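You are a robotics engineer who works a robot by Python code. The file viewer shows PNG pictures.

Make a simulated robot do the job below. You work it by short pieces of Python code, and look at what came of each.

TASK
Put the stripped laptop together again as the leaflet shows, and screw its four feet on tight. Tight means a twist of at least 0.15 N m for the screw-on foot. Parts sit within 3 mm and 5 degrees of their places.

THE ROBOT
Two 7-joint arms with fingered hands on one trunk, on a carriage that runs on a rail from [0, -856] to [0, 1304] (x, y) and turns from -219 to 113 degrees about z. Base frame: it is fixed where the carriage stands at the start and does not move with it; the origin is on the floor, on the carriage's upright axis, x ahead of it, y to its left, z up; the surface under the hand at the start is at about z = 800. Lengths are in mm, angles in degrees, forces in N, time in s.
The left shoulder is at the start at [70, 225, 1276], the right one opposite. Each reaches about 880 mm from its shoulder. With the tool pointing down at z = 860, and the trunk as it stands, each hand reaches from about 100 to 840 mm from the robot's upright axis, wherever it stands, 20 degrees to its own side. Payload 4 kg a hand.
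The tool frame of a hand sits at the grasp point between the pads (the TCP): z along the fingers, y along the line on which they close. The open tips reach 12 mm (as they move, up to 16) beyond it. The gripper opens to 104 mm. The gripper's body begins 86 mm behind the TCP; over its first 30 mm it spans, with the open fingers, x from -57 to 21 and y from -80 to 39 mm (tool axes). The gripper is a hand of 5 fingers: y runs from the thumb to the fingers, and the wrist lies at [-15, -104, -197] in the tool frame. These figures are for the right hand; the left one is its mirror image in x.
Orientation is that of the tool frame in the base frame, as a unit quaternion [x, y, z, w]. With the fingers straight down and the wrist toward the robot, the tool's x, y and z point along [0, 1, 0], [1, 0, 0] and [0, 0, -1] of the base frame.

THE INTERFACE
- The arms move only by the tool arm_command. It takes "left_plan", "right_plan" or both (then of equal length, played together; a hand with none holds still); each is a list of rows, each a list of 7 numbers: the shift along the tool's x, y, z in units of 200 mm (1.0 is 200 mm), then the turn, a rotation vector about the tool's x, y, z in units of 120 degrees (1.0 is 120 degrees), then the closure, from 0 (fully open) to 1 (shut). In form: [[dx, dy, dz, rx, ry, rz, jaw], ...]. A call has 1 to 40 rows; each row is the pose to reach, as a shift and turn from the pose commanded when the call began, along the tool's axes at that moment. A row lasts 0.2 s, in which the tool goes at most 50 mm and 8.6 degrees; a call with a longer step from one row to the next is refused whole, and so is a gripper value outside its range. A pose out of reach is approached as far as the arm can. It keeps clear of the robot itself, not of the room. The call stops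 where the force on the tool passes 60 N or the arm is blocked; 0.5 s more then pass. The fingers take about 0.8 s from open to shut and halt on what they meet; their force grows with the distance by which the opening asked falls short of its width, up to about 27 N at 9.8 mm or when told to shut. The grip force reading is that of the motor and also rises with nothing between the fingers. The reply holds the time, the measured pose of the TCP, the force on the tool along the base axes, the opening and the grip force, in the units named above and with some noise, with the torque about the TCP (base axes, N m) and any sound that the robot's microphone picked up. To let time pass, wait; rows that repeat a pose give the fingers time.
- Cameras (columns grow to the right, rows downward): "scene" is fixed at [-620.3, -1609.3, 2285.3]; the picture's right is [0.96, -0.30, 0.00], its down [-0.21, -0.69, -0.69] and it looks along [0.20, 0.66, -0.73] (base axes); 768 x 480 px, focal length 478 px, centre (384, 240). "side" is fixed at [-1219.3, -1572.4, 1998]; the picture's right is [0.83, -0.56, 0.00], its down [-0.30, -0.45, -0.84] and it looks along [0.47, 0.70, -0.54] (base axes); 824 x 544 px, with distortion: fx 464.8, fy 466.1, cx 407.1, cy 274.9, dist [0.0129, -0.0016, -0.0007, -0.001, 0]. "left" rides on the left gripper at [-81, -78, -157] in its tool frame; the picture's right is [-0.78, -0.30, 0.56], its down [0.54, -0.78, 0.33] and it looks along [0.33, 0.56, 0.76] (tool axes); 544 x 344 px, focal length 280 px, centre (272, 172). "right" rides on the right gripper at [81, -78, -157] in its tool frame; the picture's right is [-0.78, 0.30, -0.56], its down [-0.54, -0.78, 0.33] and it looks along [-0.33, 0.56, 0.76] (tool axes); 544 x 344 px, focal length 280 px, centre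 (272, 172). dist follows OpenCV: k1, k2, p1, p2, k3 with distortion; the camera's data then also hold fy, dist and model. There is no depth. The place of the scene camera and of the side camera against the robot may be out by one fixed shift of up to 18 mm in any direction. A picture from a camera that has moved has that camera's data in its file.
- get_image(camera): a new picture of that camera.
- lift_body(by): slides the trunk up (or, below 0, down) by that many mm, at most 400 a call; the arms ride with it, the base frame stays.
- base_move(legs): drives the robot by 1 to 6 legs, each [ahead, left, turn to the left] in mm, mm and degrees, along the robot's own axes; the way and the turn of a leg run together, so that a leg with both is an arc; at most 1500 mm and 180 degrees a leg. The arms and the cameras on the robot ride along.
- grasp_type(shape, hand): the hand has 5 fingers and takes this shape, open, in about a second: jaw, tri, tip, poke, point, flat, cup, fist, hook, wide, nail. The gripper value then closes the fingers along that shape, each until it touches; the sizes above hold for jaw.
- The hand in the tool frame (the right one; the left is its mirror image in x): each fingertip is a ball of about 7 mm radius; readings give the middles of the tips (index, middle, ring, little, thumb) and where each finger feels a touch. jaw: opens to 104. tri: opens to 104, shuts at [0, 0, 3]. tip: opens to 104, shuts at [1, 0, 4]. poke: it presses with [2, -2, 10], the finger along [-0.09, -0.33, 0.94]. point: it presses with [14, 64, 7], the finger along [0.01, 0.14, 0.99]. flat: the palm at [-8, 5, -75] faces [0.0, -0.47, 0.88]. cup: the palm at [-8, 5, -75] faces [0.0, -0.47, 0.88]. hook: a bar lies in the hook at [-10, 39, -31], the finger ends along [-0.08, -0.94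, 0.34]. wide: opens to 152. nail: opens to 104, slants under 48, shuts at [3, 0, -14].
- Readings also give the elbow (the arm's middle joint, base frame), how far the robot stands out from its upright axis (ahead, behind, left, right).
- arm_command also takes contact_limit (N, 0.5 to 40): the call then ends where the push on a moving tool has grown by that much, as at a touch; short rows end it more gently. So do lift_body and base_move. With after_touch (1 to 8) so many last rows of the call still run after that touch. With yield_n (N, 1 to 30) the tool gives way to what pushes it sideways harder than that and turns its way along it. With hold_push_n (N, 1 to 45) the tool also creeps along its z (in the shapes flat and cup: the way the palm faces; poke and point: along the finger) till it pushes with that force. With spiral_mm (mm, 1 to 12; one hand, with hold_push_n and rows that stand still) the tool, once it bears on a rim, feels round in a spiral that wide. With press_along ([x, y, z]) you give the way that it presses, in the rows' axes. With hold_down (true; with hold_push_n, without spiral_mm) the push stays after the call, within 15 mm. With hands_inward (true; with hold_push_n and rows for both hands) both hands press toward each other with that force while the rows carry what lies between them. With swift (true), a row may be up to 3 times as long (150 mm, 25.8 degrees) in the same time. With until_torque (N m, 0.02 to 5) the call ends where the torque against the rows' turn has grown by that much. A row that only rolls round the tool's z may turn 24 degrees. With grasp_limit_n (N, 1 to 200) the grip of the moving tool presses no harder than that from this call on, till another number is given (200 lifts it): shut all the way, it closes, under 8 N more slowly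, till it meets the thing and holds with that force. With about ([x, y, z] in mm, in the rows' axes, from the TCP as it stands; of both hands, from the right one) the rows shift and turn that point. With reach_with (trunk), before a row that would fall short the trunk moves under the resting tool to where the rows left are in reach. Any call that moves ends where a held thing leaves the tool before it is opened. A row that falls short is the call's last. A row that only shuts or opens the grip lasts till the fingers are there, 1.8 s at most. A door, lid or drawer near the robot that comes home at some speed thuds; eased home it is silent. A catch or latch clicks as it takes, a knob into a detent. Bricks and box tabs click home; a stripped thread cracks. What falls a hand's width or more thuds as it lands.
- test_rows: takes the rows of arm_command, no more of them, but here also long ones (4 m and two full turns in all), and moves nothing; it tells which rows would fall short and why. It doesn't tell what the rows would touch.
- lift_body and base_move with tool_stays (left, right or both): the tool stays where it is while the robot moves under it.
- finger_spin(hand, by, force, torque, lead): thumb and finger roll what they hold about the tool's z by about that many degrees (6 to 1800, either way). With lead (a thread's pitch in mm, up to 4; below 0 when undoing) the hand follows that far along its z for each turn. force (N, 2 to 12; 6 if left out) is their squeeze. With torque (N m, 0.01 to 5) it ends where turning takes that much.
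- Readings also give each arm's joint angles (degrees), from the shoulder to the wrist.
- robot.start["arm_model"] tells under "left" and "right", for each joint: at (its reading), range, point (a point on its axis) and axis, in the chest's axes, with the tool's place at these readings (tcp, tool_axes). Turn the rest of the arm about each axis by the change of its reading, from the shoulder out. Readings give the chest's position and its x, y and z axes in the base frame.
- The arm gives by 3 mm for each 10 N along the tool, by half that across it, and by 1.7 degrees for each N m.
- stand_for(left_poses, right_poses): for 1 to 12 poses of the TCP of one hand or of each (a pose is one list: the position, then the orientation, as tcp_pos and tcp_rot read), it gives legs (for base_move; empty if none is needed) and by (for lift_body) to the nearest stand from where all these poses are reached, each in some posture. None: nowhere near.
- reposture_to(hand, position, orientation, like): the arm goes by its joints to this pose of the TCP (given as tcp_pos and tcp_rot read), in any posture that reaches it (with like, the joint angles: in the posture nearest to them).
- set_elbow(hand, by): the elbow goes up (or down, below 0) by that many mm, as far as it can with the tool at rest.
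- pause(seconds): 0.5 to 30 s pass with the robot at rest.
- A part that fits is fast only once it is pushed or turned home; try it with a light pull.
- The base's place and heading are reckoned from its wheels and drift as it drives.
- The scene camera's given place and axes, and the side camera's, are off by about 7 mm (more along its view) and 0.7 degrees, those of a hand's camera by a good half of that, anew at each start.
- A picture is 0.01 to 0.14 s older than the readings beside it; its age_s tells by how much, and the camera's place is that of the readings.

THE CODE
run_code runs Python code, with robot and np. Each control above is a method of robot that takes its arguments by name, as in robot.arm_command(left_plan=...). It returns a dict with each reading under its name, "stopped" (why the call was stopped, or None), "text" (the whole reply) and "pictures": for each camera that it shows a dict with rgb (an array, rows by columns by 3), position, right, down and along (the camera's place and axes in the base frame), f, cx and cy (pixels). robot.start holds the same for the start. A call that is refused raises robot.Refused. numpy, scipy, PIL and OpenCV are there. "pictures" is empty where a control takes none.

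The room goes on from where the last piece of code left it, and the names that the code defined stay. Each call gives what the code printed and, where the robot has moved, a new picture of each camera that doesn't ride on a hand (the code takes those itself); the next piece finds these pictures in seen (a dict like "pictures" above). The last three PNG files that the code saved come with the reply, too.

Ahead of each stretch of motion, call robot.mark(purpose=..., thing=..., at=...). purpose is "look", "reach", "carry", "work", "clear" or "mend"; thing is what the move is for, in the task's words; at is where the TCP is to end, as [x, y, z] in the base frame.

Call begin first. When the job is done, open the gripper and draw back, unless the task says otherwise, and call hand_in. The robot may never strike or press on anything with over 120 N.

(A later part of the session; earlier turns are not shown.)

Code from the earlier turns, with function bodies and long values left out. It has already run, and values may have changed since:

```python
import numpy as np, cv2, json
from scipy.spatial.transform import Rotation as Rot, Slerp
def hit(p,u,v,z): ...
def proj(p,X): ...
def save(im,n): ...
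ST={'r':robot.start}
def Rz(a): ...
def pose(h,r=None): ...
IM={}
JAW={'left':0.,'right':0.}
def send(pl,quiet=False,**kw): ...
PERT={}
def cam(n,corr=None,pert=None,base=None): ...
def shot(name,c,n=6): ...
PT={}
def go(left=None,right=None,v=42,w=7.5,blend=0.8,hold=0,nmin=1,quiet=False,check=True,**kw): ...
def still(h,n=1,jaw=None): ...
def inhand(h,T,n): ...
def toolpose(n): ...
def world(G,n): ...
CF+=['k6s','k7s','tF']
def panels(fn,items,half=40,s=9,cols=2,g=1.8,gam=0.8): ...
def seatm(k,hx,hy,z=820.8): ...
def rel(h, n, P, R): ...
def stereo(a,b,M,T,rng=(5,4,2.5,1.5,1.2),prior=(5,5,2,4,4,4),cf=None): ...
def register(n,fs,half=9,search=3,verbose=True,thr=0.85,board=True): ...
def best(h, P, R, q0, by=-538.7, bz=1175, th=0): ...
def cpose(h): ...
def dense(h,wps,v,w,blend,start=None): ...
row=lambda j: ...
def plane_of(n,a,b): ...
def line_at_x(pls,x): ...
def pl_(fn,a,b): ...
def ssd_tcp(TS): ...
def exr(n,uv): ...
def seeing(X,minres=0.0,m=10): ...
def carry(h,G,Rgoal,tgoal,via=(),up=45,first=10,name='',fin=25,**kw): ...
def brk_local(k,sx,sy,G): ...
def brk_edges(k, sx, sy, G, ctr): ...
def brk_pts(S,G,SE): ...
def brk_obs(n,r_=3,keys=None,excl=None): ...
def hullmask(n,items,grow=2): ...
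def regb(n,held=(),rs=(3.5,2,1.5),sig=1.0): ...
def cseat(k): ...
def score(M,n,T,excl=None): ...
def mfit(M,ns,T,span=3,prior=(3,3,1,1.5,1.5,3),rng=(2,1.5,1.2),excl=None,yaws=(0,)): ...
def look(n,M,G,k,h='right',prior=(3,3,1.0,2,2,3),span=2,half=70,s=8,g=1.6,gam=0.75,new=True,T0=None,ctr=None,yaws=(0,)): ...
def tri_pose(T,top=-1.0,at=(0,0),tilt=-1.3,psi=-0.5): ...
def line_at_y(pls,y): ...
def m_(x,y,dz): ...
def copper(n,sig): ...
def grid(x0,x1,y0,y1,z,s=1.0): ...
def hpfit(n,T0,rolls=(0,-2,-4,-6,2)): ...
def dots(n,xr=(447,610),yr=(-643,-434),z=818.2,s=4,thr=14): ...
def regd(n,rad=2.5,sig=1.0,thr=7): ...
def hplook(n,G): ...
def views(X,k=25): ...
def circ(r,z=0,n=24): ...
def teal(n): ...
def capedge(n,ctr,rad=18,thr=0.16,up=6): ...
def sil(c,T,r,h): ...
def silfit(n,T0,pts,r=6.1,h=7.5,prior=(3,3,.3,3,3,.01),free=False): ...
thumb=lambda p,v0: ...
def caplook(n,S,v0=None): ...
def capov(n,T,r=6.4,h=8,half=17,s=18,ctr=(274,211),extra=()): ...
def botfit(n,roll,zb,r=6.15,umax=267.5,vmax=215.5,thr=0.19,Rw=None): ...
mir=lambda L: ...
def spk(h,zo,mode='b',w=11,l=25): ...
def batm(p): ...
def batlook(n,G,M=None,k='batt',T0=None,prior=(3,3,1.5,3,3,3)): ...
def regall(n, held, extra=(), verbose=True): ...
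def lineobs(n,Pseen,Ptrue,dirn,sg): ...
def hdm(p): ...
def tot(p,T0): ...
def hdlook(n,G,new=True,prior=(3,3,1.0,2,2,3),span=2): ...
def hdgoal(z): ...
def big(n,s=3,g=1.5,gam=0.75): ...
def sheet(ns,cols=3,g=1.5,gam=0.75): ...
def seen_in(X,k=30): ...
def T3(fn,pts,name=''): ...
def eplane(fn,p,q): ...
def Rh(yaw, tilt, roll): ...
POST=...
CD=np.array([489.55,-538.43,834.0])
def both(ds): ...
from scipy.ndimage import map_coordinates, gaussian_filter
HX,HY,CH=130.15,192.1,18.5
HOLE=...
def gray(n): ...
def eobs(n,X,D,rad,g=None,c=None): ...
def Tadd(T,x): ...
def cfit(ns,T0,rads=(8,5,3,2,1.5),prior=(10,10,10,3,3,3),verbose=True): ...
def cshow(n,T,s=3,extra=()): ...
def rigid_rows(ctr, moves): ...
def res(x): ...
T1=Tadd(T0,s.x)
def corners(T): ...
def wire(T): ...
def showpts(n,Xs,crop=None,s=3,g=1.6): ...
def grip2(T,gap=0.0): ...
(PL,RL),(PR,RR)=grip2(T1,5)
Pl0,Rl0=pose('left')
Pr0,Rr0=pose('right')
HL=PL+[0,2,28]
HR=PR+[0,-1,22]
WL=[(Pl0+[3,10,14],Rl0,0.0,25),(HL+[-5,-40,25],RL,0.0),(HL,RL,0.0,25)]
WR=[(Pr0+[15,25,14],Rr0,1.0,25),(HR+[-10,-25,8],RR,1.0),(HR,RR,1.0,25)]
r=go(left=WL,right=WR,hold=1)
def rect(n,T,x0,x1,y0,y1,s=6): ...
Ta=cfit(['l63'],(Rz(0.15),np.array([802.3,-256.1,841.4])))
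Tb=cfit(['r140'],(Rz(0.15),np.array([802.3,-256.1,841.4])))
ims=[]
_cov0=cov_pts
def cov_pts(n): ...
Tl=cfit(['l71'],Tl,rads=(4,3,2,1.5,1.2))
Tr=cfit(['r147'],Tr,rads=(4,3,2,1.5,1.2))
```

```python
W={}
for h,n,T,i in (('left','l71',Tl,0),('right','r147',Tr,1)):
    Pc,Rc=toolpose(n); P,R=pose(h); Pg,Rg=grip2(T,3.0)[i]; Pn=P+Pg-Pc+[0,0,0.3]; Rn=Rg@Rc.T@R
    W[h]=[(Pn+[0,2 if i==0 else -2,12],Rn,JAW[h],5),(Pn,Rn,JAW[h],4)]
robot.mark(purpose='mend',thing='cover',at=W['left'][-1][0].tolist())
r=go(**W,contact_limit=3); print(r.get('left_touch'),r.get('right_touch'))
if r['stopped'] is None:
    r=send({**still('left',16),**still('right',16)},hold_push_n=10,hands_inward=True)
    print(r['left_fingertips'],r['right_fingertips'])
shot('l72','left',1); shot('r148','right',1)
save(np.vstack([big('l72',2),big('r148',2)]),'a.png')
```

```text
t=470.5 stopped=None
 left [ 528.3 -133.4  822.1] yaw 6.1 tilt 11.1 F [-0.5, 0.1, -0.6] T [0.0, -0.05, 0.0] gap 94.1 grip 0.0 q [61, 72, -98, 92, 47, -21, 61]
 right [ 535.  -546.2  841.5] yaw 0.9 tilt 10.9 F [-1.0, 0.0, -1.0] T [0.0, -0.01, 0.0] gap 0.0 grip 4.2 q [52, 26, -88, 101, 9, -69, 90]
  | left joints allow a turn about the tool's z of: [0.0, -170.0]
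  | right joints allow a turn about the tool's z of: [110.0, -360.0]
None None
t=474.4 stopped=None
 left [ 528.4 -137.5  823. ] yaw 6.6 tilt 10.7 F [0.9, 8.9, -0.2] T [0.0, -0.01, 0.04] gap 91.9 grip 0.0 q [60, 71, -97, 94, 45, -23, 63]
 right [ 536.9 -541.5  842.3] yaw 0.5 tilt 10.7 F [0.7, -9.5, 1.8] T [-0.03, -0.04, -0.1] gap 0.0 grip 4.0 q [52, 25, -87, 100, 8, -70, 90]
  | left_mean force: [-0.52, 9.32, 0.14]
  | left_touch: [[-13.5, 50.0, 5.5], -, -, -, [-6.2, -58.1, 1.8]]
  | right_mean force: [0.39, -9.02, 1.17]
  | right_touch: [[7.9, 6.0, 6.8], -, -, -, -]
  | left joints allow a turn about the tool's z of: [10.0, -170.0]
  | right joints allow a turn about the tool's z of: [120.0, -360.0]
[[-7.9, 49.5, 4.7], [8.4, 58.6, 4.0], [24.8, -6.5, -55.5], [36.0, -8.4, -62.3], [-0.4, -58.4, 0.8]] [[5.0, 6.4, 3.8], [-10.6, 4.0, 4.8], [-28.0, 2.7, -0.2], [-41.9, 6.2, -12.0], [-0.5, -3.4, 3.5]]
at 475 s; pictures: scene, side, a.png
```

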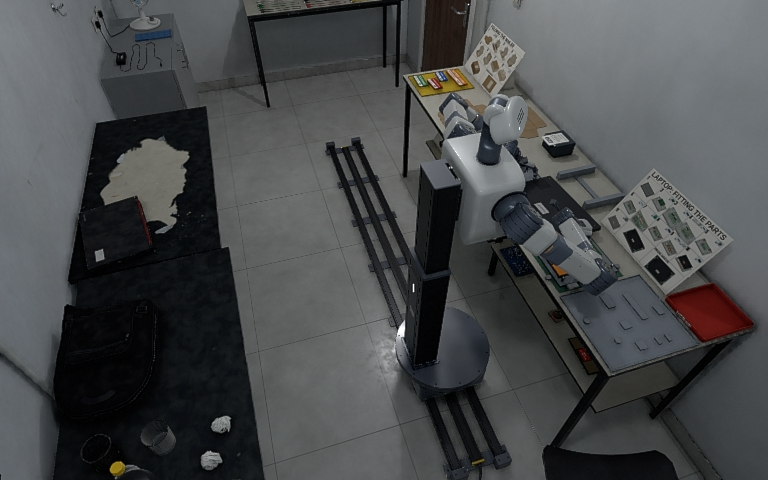

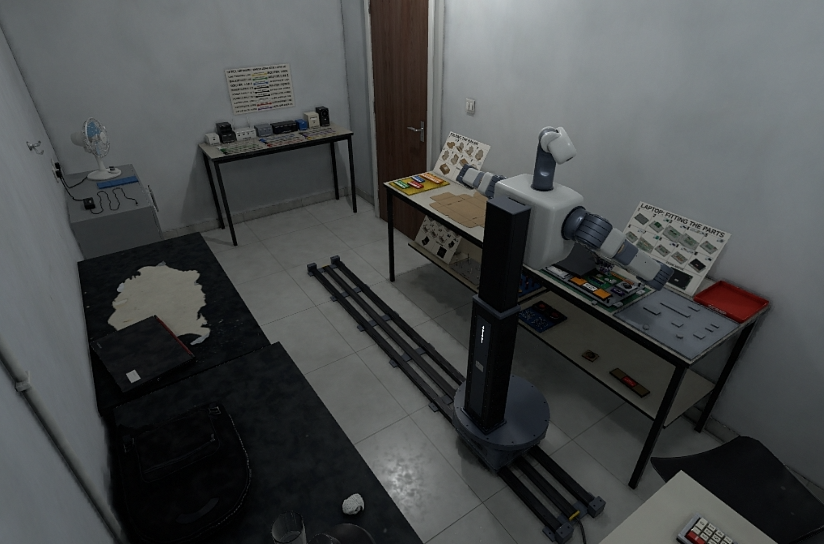

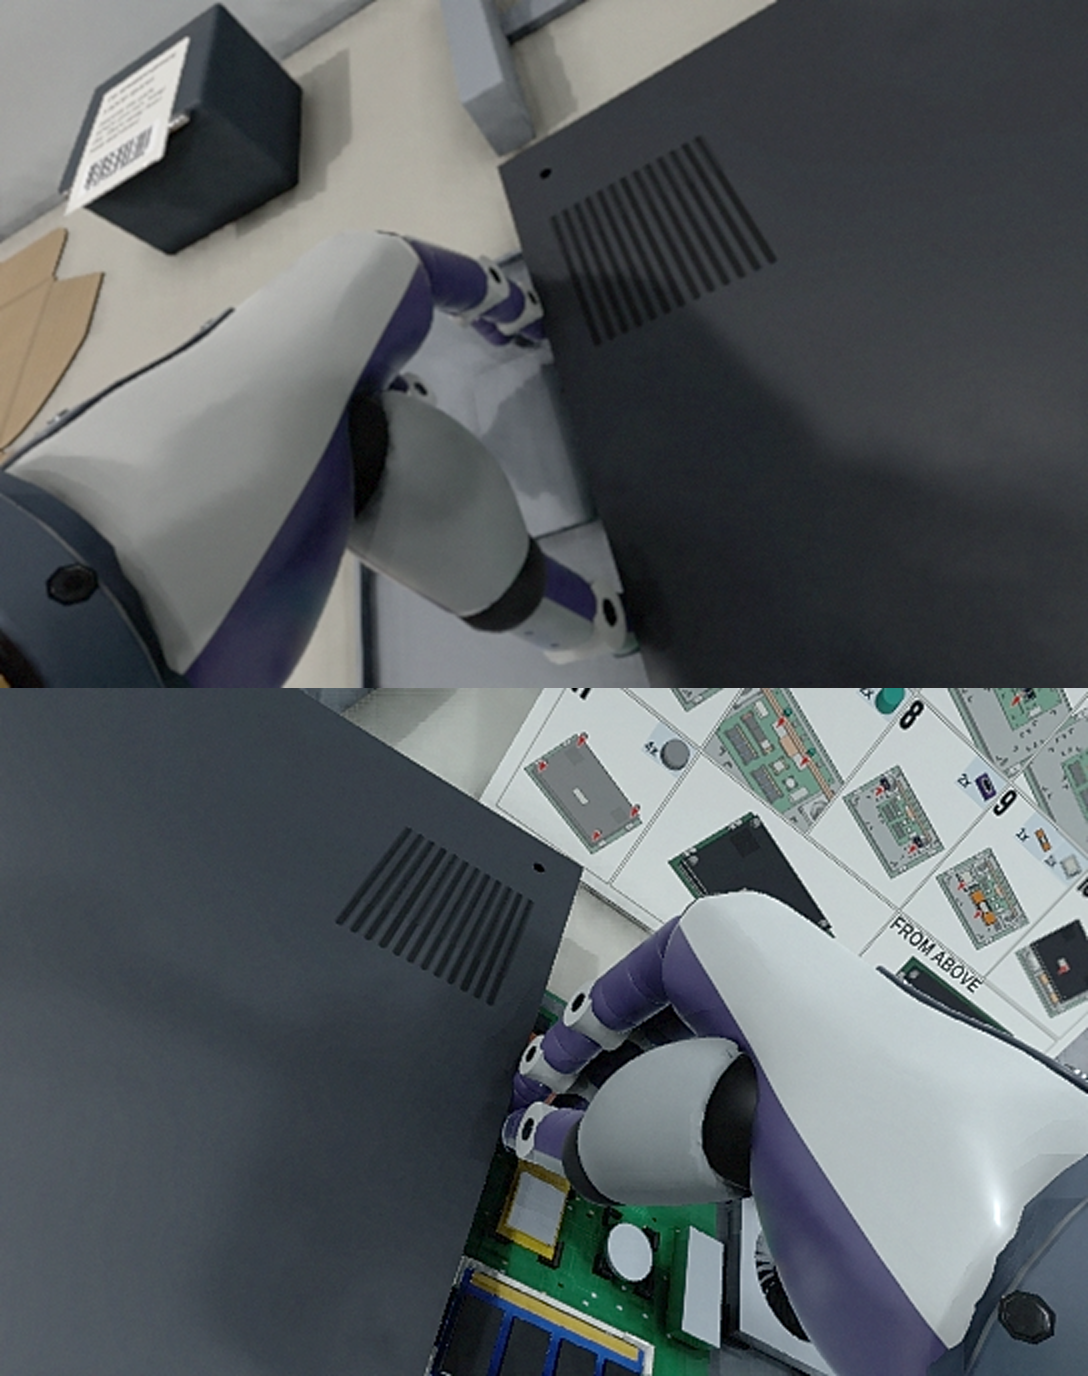

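```python
Tl=cfit(['l72'],Tl,rads=(6,4,2,1.5,1.2)); Tr=cfit(['r148'],Tr,rads=(6,4,2,1.5,1.2))
ctr=(Tl[1]+Tr[1])/2; rv=-(np.degrees(Rot.from_matrix(Tl[0]).as_rotvec())+np.degrees(Rot.from_matrix(Tr[0]).as_rotvec()))/2; print(ctr,rv)
dz=867-ctr[2]
mv=[((0,0,0),(0,0,0))]*3+[((0,0,dz*f),rv*g) for f,g in ((.05,.04),(.15,.12),(.3,.25),(.48,.45),(.66,.65),(.82,.82),(.94,.94),(1,1),(1,1),(1,1))]
pl=rigid_rows(ctr,mv); t=robot.test_rows(**pl)['text']
if 'every row is in reach' in t and np.abs(rv).max()<4:
    robot.mark(purpose='carry',thing='cover',at=(pose('right')[0]+[0,0,19]).tolist())
    r=send(pl,hold_push_n=20,hands_inward=True); print(r['left_fingertips'],r['right_fingertips'])
    shot('l73','left',1); shot('r149','right',1)
    GL=inhand('left',Tl,'l72'); GR=inhand('right',Tr,'r148')
    Tl=cfit(['l73'],world(GL,'l73'),rads=(6,4,2,1.5,1.2)); Tr=cfit(['r149'],world(GR,'r149'),rads=(6,4,2,1.5,1.2))
    save(np.vstack([cshow('l73',Tl,2),cshow('r149',Tr,2)]),'a.png')
else: print(t)
```

```text
cfit ['l72'] t [ 536.63 -338.12  839.58] rpy [-2.37 -0.45  2.12] med 0.08 111
cfit ['r148'] t [ 538.49 -339.39  835.01] rpy [-1.94 -1.42  2.66] med 0.12 108
[ 537.56 -338.76  837.3 ] [ 2.14  0.98 -2.37]
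t=480.2 stopped=None
 left [ 537.5 -137.6  860.4] yaw 5.4 tilt 7.8 F [1.5, 21.0, -1.0] T [0.06, -0.01, 0.45] gap 89.4 grip 0.1 q [66, 73, -97, 97, 51, -30, 56]
 right [ 528.8 -539.3  860.4] yaw -2.5 tilt 11.1 F [-1.5, -21.3, -0.7] T [-0.17, 0.02, -0.16] gap 0.0 grip 4.0 q [52, 25, -85, 104, 10, -75, 91]
  | left_mean force: [1.52, 20.38, -0.87]
  | left_touch: [[-11.9, 52.1, 6.2], -, -, -, [-2.1, -56.4, -1.8]]
  | right_mean force: [-1.09, -20.79, -1.31]
  | right_touch: [[8.0, 6.0, 8.0], -, -, -, -]
  | left joints allow a turn about the tool's z of: [10.0, -160.0]
  | right joints allow a turn about the tool's z of: [110.0, -360.0]
[[-8.3, 51.8, 5.9], [8.4, 58.6, 4.0], [24.8, -6.5, -55.5], [36.0, -8.4, -62.3], [4.2, -55.2, 0.8]] [[5.2, 5.3, 3.5], [-10.6, 4.0, 4.8], [-28.0, 2.7, -0.2], [-41.9, 6.2, -12.0], [-1.6, -3.8, 3.1]]
cfit ['l73'] t [ 536.52 -336.03  865.65] rpy [ 0.29  0.29 -0.54] med 0.09 112
cfit ['r149'] t [ 534.2  -336.28  868.78] rpy [ 0.42  0.67 -0.39] med 0.10 113
at 481 s; pictures: scene, side, a.png
```

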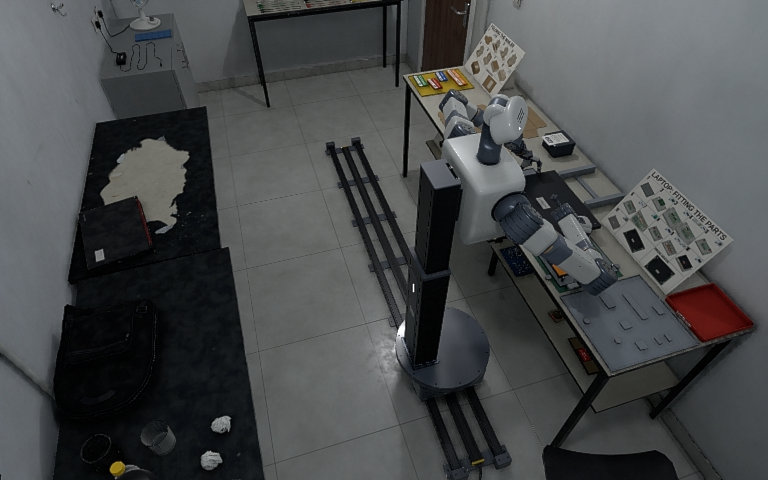

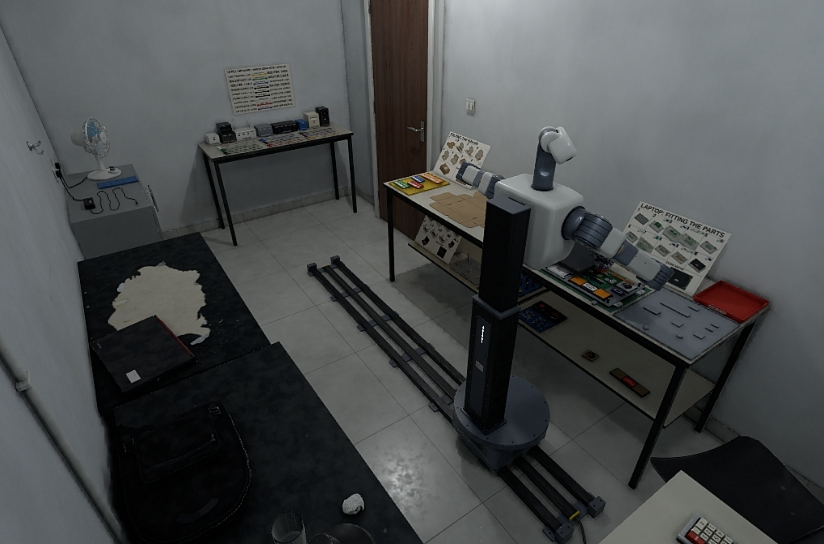

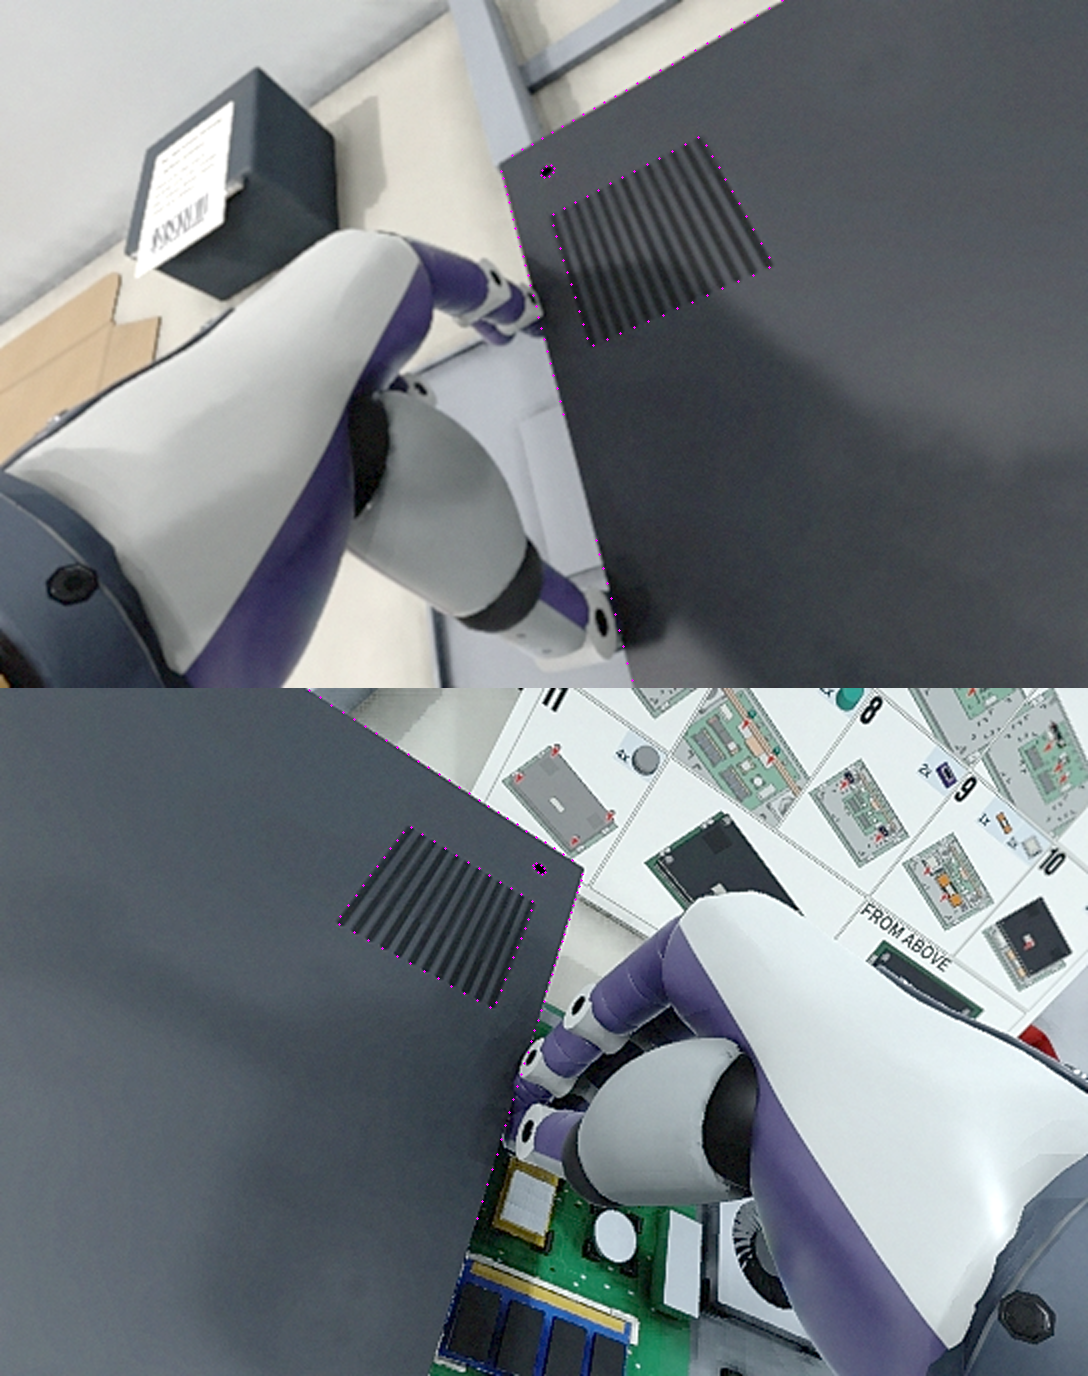

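```python
ctr=(Tl[1]+Tr[1])/2; D=np.r_[CD[:2]-ctr[:2],0]; rv=np.array([-0.35,-0.45,0.45])
N=30; v=np.minimum(np.minimum(np.arange(1,N+1)/5,np.arange(N,0,-1)/5),1); e=np.cumsum(v)/v.sum(); print((np.diff(e)*np.linalg.norm(D)).max())
pl=rigid_rows(ctr,[(D*x,rv*x) for x in e]+[(D,rv)]*2); t=robot.test_rows(**pl)['text']
GL=inhand('left',Tl,'l73'); GR=inhand('right',Tr,'r149')
if 'every row is in reach' in t:
    robot.mark(purpose='carry',thing='cover',at=(pose('right')[0]+D).tolist())
    r=send(pl,hold_push_n=20,hands_inward=True); print(r['left_fingertips'],r['right_fingertips'])
    shot('l74','left',2); shot('r150','right',2)
    Tl=cfit(['l74'],world(GL,'l74'),rads=(6,4,2,1.5,1.2)); Tr=cfit(['r150'],world(GR,'r150'),rads=(6,4,2,1.5,1.2))
    save(cshow('l74',Tl),'a.png'); save(cshow('r150',Tr),'b.png')
else: print(t)
```

```text
7.976931795777401
t=489.6 stopped=None
 left [ 486.6 -339.9  862. ] yaw 6.0 tilt 8.0 F [0.6, 19.8, -1.1] T [0.08, -0.01, 0.51] gap 91.0 grip 0.0 q [55, 57, -88, 118, 23, -60, 88]
 right [ 487.7 -742.1  859.3] yaw -2.0 tilt 10.9 F [-1.7, -20.3, -2.4] T [-0.17, 0.04, -0.15] gap 0.0 grip 4.5 q [44, 60, -81, 120, 9, -56, 87]
  | left_mean force: [0.97, 20.13, -1.29]
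  | left_touch: [[-12.2, 54.0, 6.8], -, -, -, [-3.8, -57.2, 1.0]]
  | right_mean force: [-0.55, -20.67, -1.13]
  | right_touch: [[7.1, 6.8, 7.2], -, -, -, -]
  | left joints allow a turn about the tool's z of: [50.0, -110.0]
  | right joints allow a turn about the tool's z of: [110.0, -60.0]
[[-8.3, 51.8, 5.9], [8.4, 58.6, 4.0], [24.8, -6.5, -55.5], [36.0, -8.4, -62.3], [1.6, -55.8, 1.2]] [[5.1, 5.8, 3.6], [-10.6, 4.0, 4.8], [-28.0, 2.7, -0.2], [-41.9, 6.2, -12.0], [-1.6, -3.8, 3.1]]
cfit ['l74'] t [ 489.4  -538.98  865.88] rpy [0.61 0.06 0.4 ] med 0.12 113
cfit ['r150'] t [ 504.33 -554.32  838.77] rpy [  3.71 -11.85   5.38] med 0.24 92
at 491 s; pictures: scene, side, a.png, b.png
```

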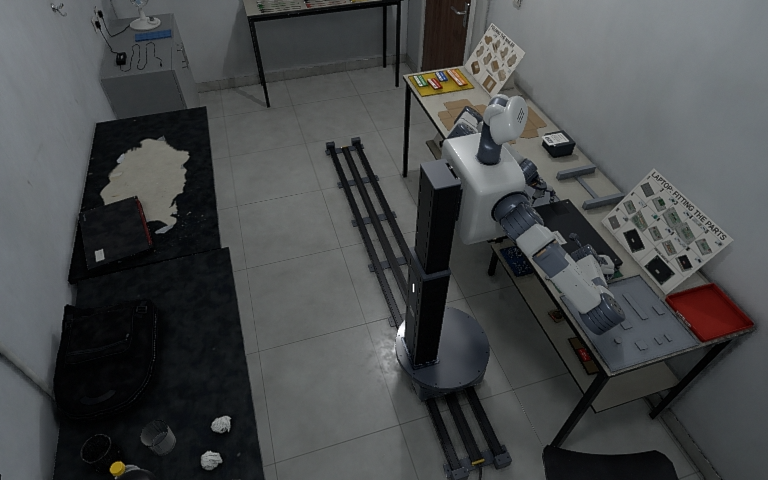

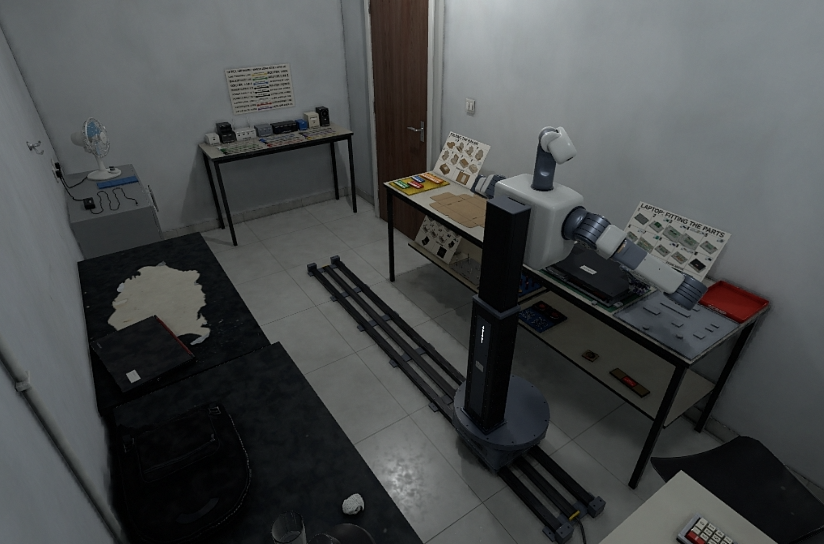

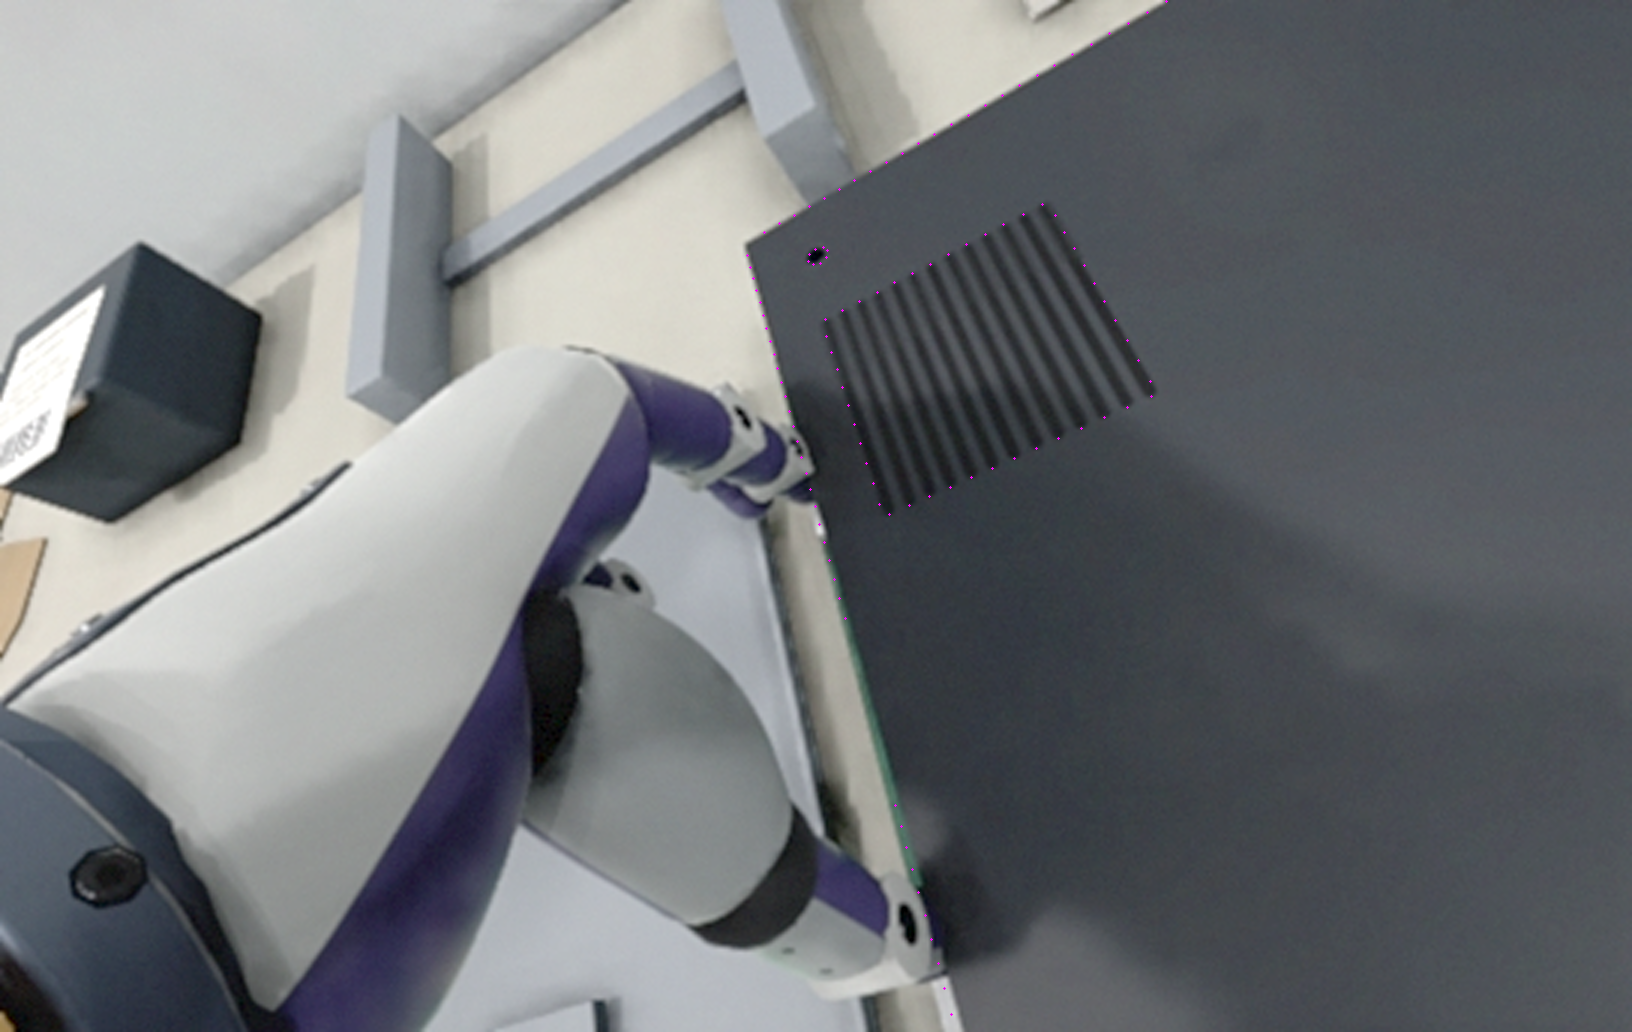

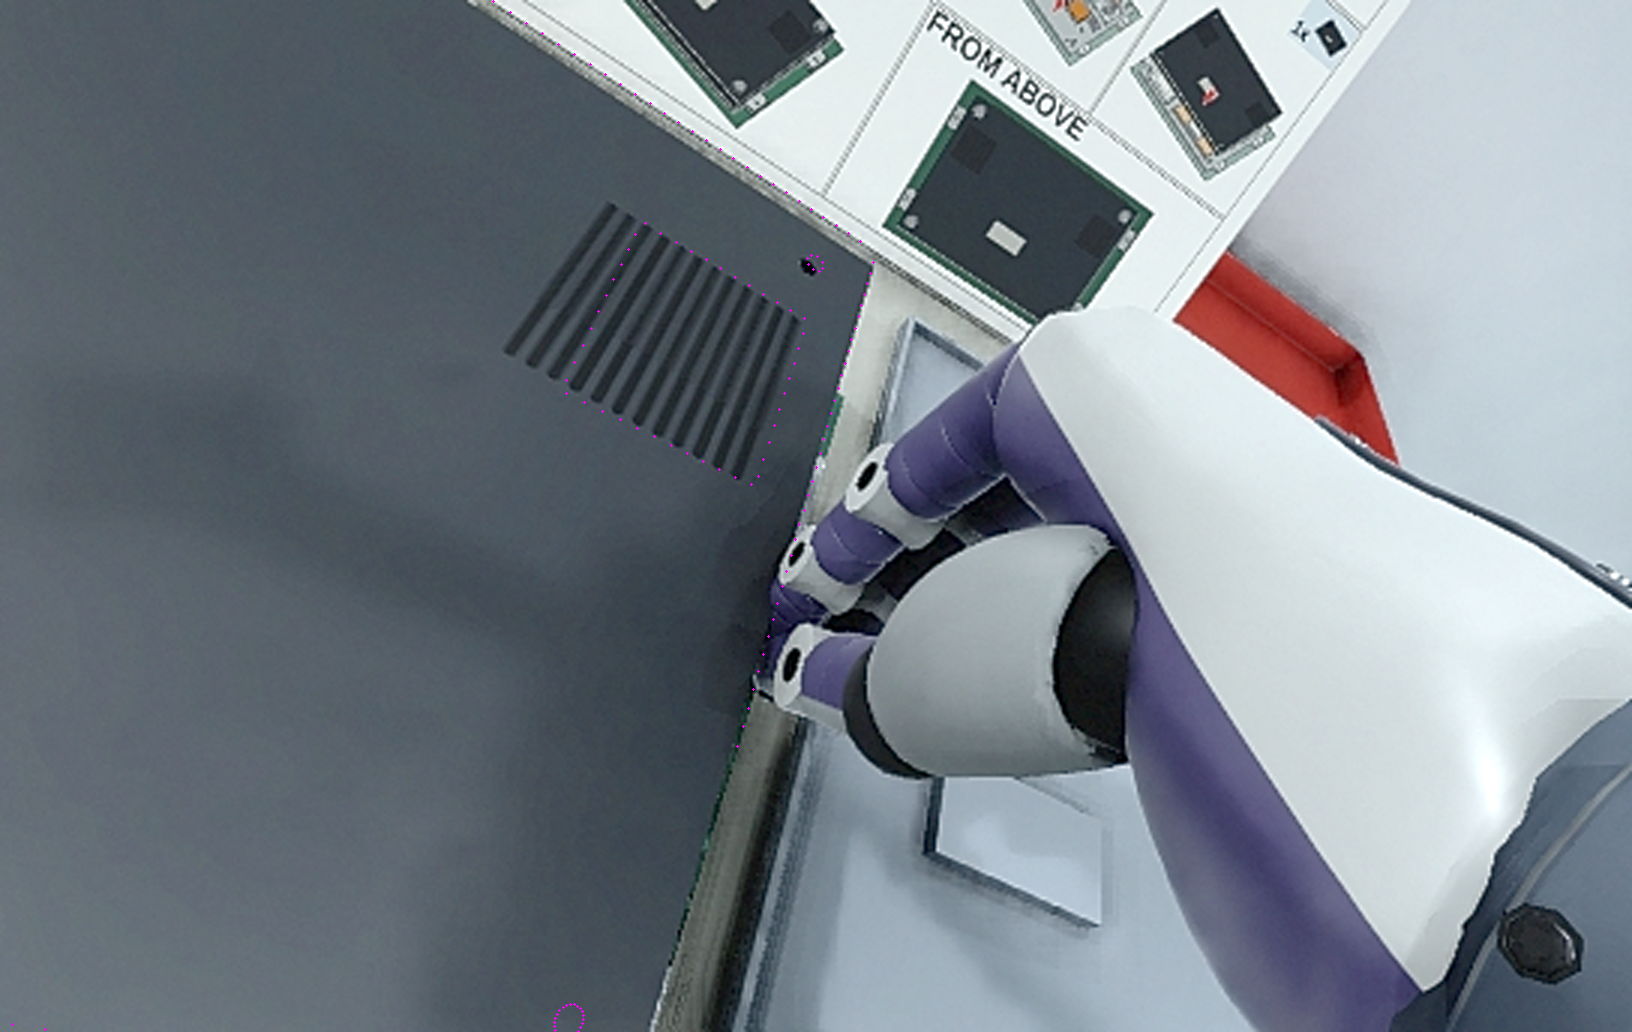

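```python
Tr=cfit(['r150'],world(GR,'r150'),rads=(2,2,1.5,1.2),prior=(2,2,2,1,1,1))
def holes(T,ks=('FL','FR','NL','NR')):
    return {k:(T[0]@HOLE[k]+T[1]-np.r_[POST[k],834.0]).round(1).tolist() for k in ks}
print(holes(Tl,('FL','NL')),holes(Tr,('FR','NR')))
save(cshow('r150',Tr)[100:700,400:1000],'b.png')
print({k:np.round(PT[k],1).tolist() for k in CF})
```

```text
cfit ['r150'] t [ 489.97 -540.31  868.27] rpy [ 0.93 -0.12  1.  ] med 0.12 111
{'FL': [-1.4, 0.2, 33.6], 'NL': [-1.3, -1.3, 33.8]} {'FR': [3.3, 0.0, 31.7], 'NR': [3.4, -3.7, 31.3]}
{'k1': [438.1, -476.3, 816.4], 'k2': [432.6, -499.3, 816.8], 'k3': [430.2, -691.2, 814.8], 'k4': [513.7, -420.4, 815.4], 'k5': [575.0, -420.7, 815.5], 'k6': [574.7, -653.6, 815.8], 'k7': [513.1, -653.6, 815.5], 'k8': [574.6, -714.9, 815.1], 'k9': [513.0, -714.9, 815.1], 'k10': [574.2, -361.0, 816.2], 'k11': [514.5, -360.6, 815.4], 'k12': [371.3, -477.8, 816.2], 'k13': [375.4, -502.5, 815.6], 'k14': [438.4, -381.2, 815.6], 'k15': [487.8, -409.4, 815.9], 'k16': [467.5, -409.2, 815.4], 'k17': [485.3, -663.8, 815.9], 'k18': [464.2, -663.5, 815.4], 'k19': [485.3, -713.3, 815.4], 'k20': [464.3, -713.1, 815.0], 'tBAT': [402.2, -596.7, 813.6], 'tDRV': [404.1, -429.5, 814.0], 'tFANL': [543.4, -391.0, 813.9], 'tFANR': [542.9, -684.3, 813.8], 'tSPL': [476.6, -387.7, 814.0], 'tSPR': [475.3, -687.7, 814.0], 'k6s': [575.3, -654.5, 816.0], 'k7s': [515.6, -653.0, 815.3], 'tF': [545.6, -675.9, 813.6]}
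at 491 s; pictures: b.png
```

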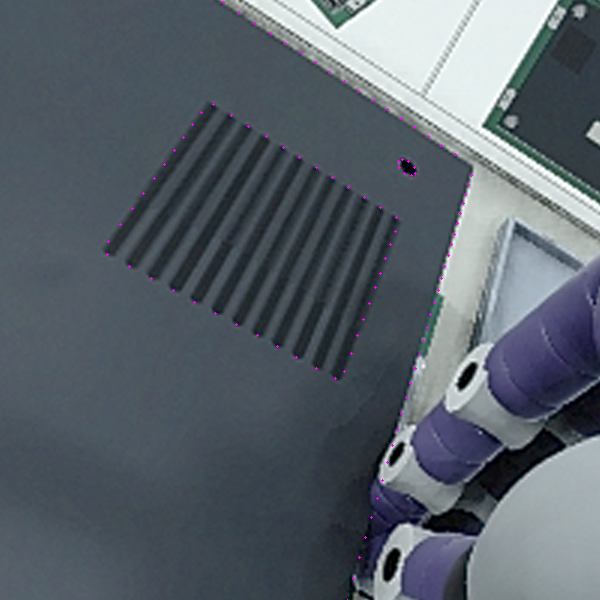

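```python
GL=inhand('left',Tl,'l74'); GR=inhand('right',Tr,'r150')
ctr=np.array([490.5,-539.8,866.7]); D=np.array([-0.95,1.4,-21]); rv=np.array([-0.35,0,-0.78])
pl=rigid_rows(ctr,[(D*[g,g,f],rv*g) for f,g in ((.08,.2),(.25,.5),(.47,.8),(.69,1),(.88,1),(1,1),(1,1),(1,1))])
robot.mark(purpose='carry',thing='cover',at=(pose('right')[0]+D).tolist())
r=send(pl,hold_push_n=20,hands_inward=True)
shot('l75','left',3); shot('r151','right',3)
def cov2(nl,nr):
    global GL,GR
    Tl=cfit([nl],world(GL,nl),rads=(3,2,1.5,1.2),prior=(2,2,1.5,1,1,1)); Tr=cfit([nr],world(GR,nr),rads=(2.5,2,1.5,1.2),prior=(2,2,1.5,1,1,1))
    GL=inhand('left',Tl,nl); GR=inhand('right',Tr,nr); print(holes(Tl,('FL','NL')),holes(Tr,('FR','NR'))); return Tl,Tr
Tl,Tr=cov2('l75','r151')
save(cshow('l75',Tl),'a.png'); save(cshow('r151',Tr),'b.png')
```

```text
t=492.9 stopped=None
 left [ 488.3 -339.8  839.8] yaw 5.4 tilt 8.1 F [0.7, 19.5, -0.7] T [0.1, 0.01, 0.58] gap 90.1 grip 0.0 q [52, 56, -88, 115, 20, -57, 88]
 right [ 485.  -740.6  837.9] yaw -2.2 tilt 10.9 F [-0.8, -19.7, -1.5] T [-0.11, 0.04, -0.16] gap 0.0 grip 3.8 q [41, 58, -81, 118, 5, -55, 89]
  | left_mean force: [1.15, 20.15, -1.01]
  | left_touch: [[-11.7, 55.3, 4.9], -, -, -, [-2.5, -56.6, 1.7]]
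  | right_mean force: [-0.96, -20.04, -1.58]
  | right_touch: [[8.0, 6.7, 8.1], -, -, -, -]
  | left joints allow a turn about the tool's z of: [60.0, -110.0]
  | right joints allow a turn about the tool's z of: [110.0, -330.0]
cfit ['l75'] t [ 490.28 -537.18  844.51] rpy [ 0.39 -0.79 -0.24] med 0.08 111
cfit ['r151'] t [ 489.83 -537.1   846.8 ] rpy [ 0.53 -0.26  0.11] med 0.07 112
{'FL': [1.4, 0.8, 13.2], 'NL': [1.5, 1.7, 10.2]} {'FR': [0.5, 1.5, 11.7], 'NR': [0.6, 1.2, 10.7]}
at 494 s; pictures: scene, side, a.png, b.png
```

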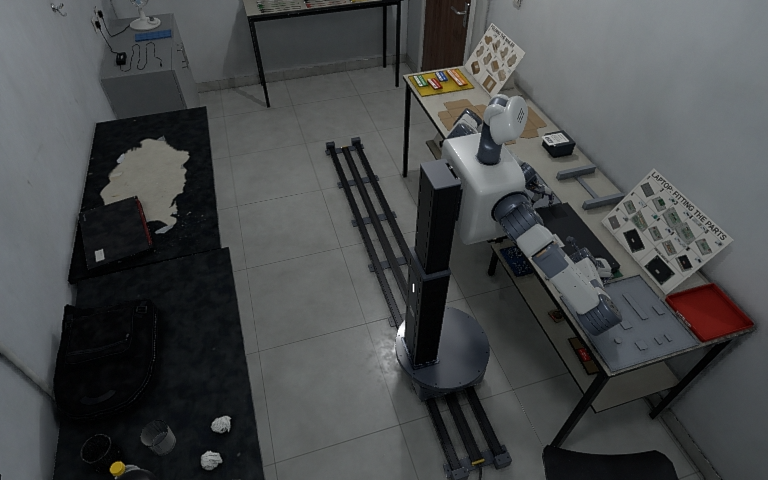

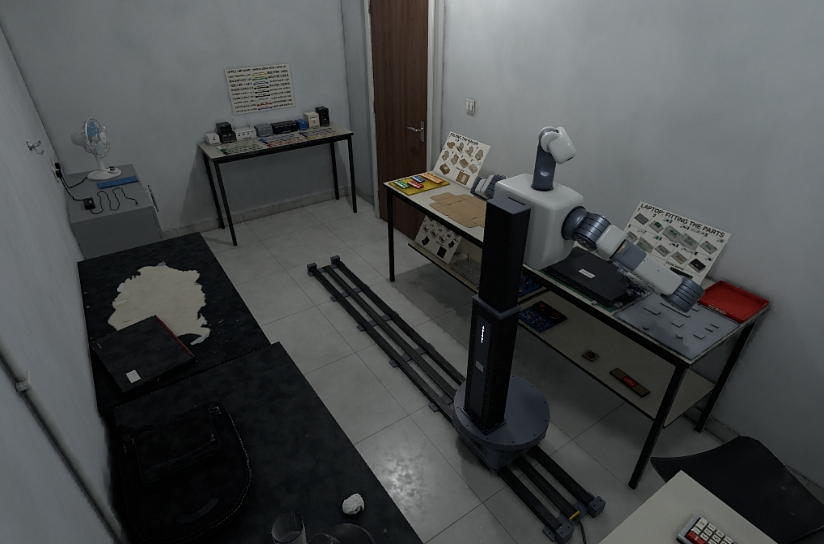

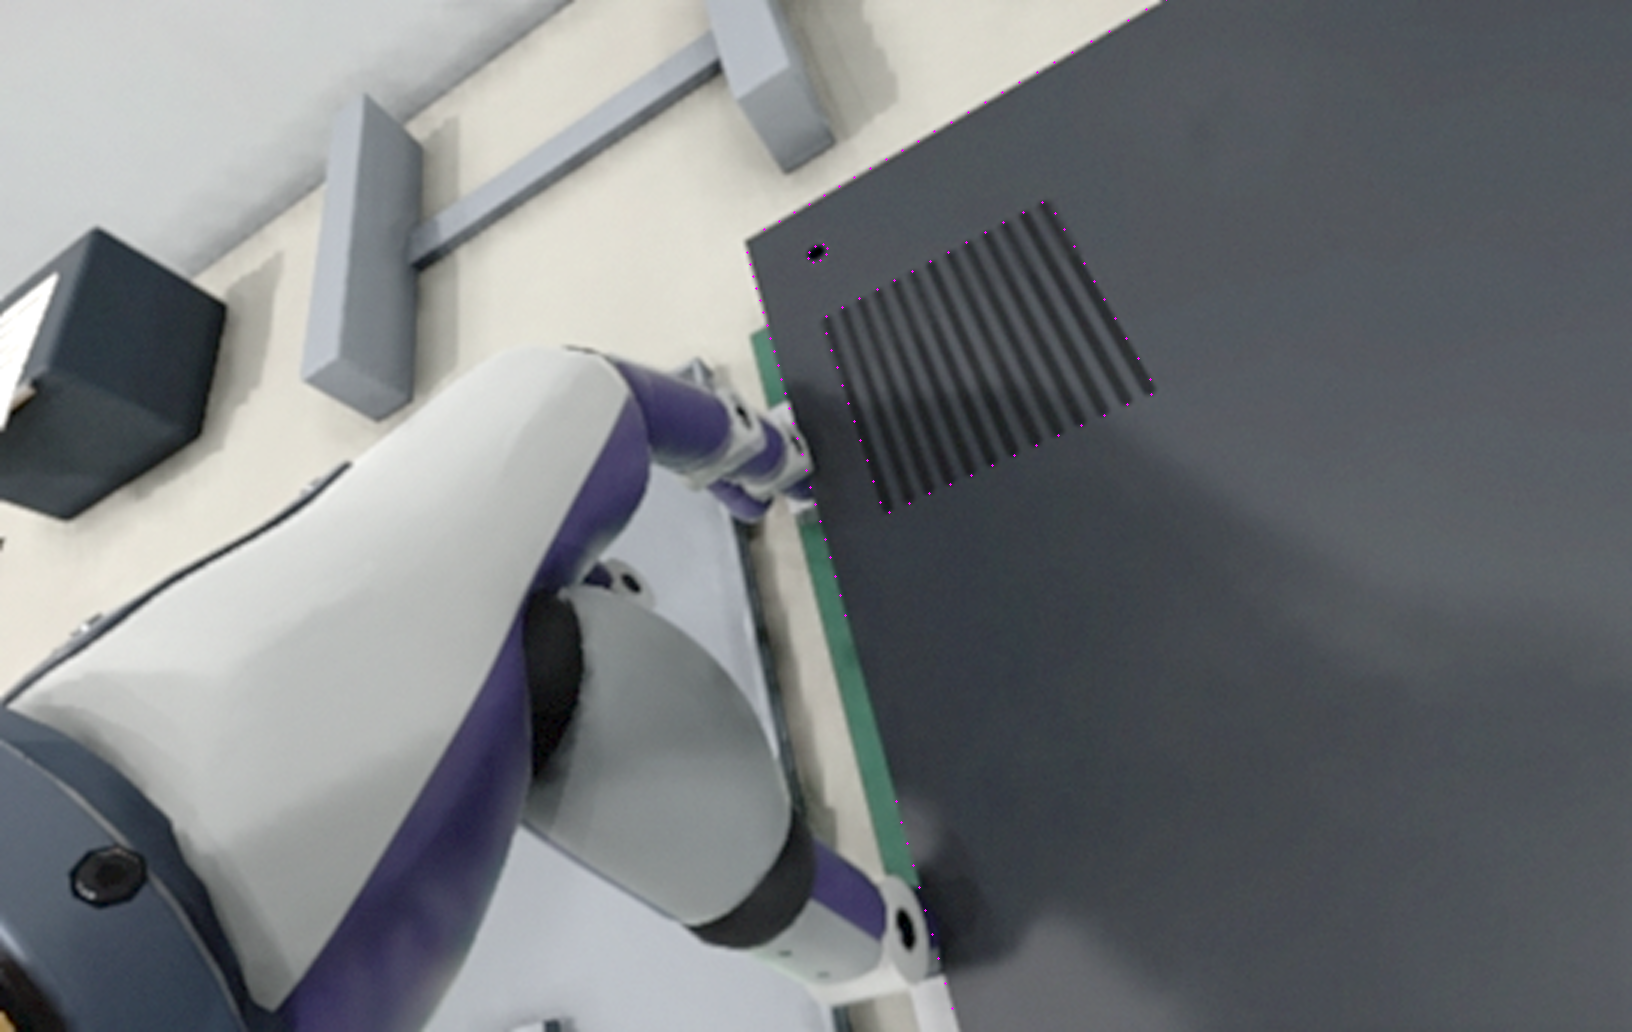

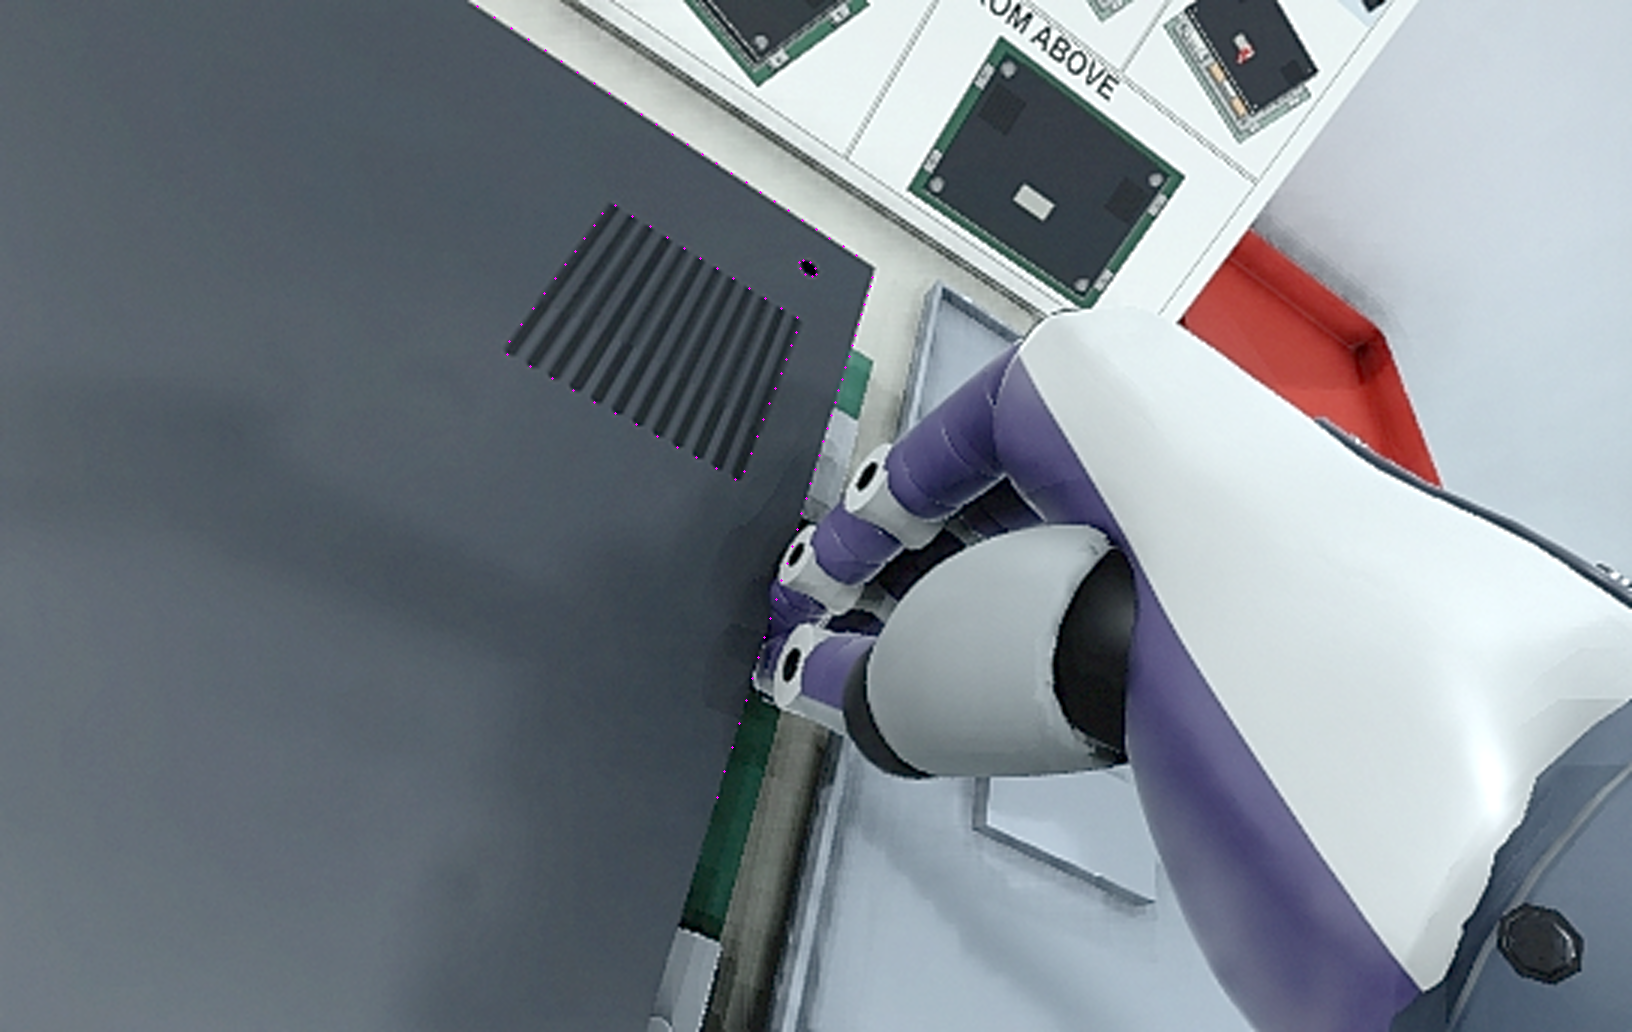

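```python
mL=hit(cam('l75'),750/3,336/3,803); mR=hit(cam('r151'),873/3,361/3,803); cR=hit(cam('r151'),722/3,941/3,813); cL=hit(cam('l75'),908/3,985/3,813); print(mL,mR,cR,cL)
def regviews(X,k):
    L=[v for v in seen_in(X,80) if v[1] in PERT and v[1] not in ('l75','r151','r147','l71')]; return [v[1] for v in L[:k]]
vl=regviews(mL,7); vr=regviews(mR,7); print(vl,vr)
panels('a',[(n,mL) for n in ['l75']+vl],half=12,s=16,cols=4,g=1.6,gam=0.8)
panels('b',[(n,mR) for n in ['r151']+vr],half=12,s=16,cols=4,g=1.6,gam=0.8)
vc=regviews(cR,5); print(vc)
panels('c',[(n,cR) for n in ['r151']+vc],half=16,s=12,cols=4,g=1.6,gam=0.8)
```

```text
[ 630.97 -323.9   803.  ] [ 634.96 -753.03  803.  ] [ 430.44 -749.93  813.  ] [ 425.27 -326.09  813.  ]
['l42', 'r49', 'r106', 'r77', 'l18', 'l56', 'l50'] ['l58', 'r11', 'r3', 'l2', 'l41', 'l1', 'r1']
['r114', 'r32', 'r11', 'r125', 'r2']
at 494 s; pictures: a.png, b.png, c.png
```

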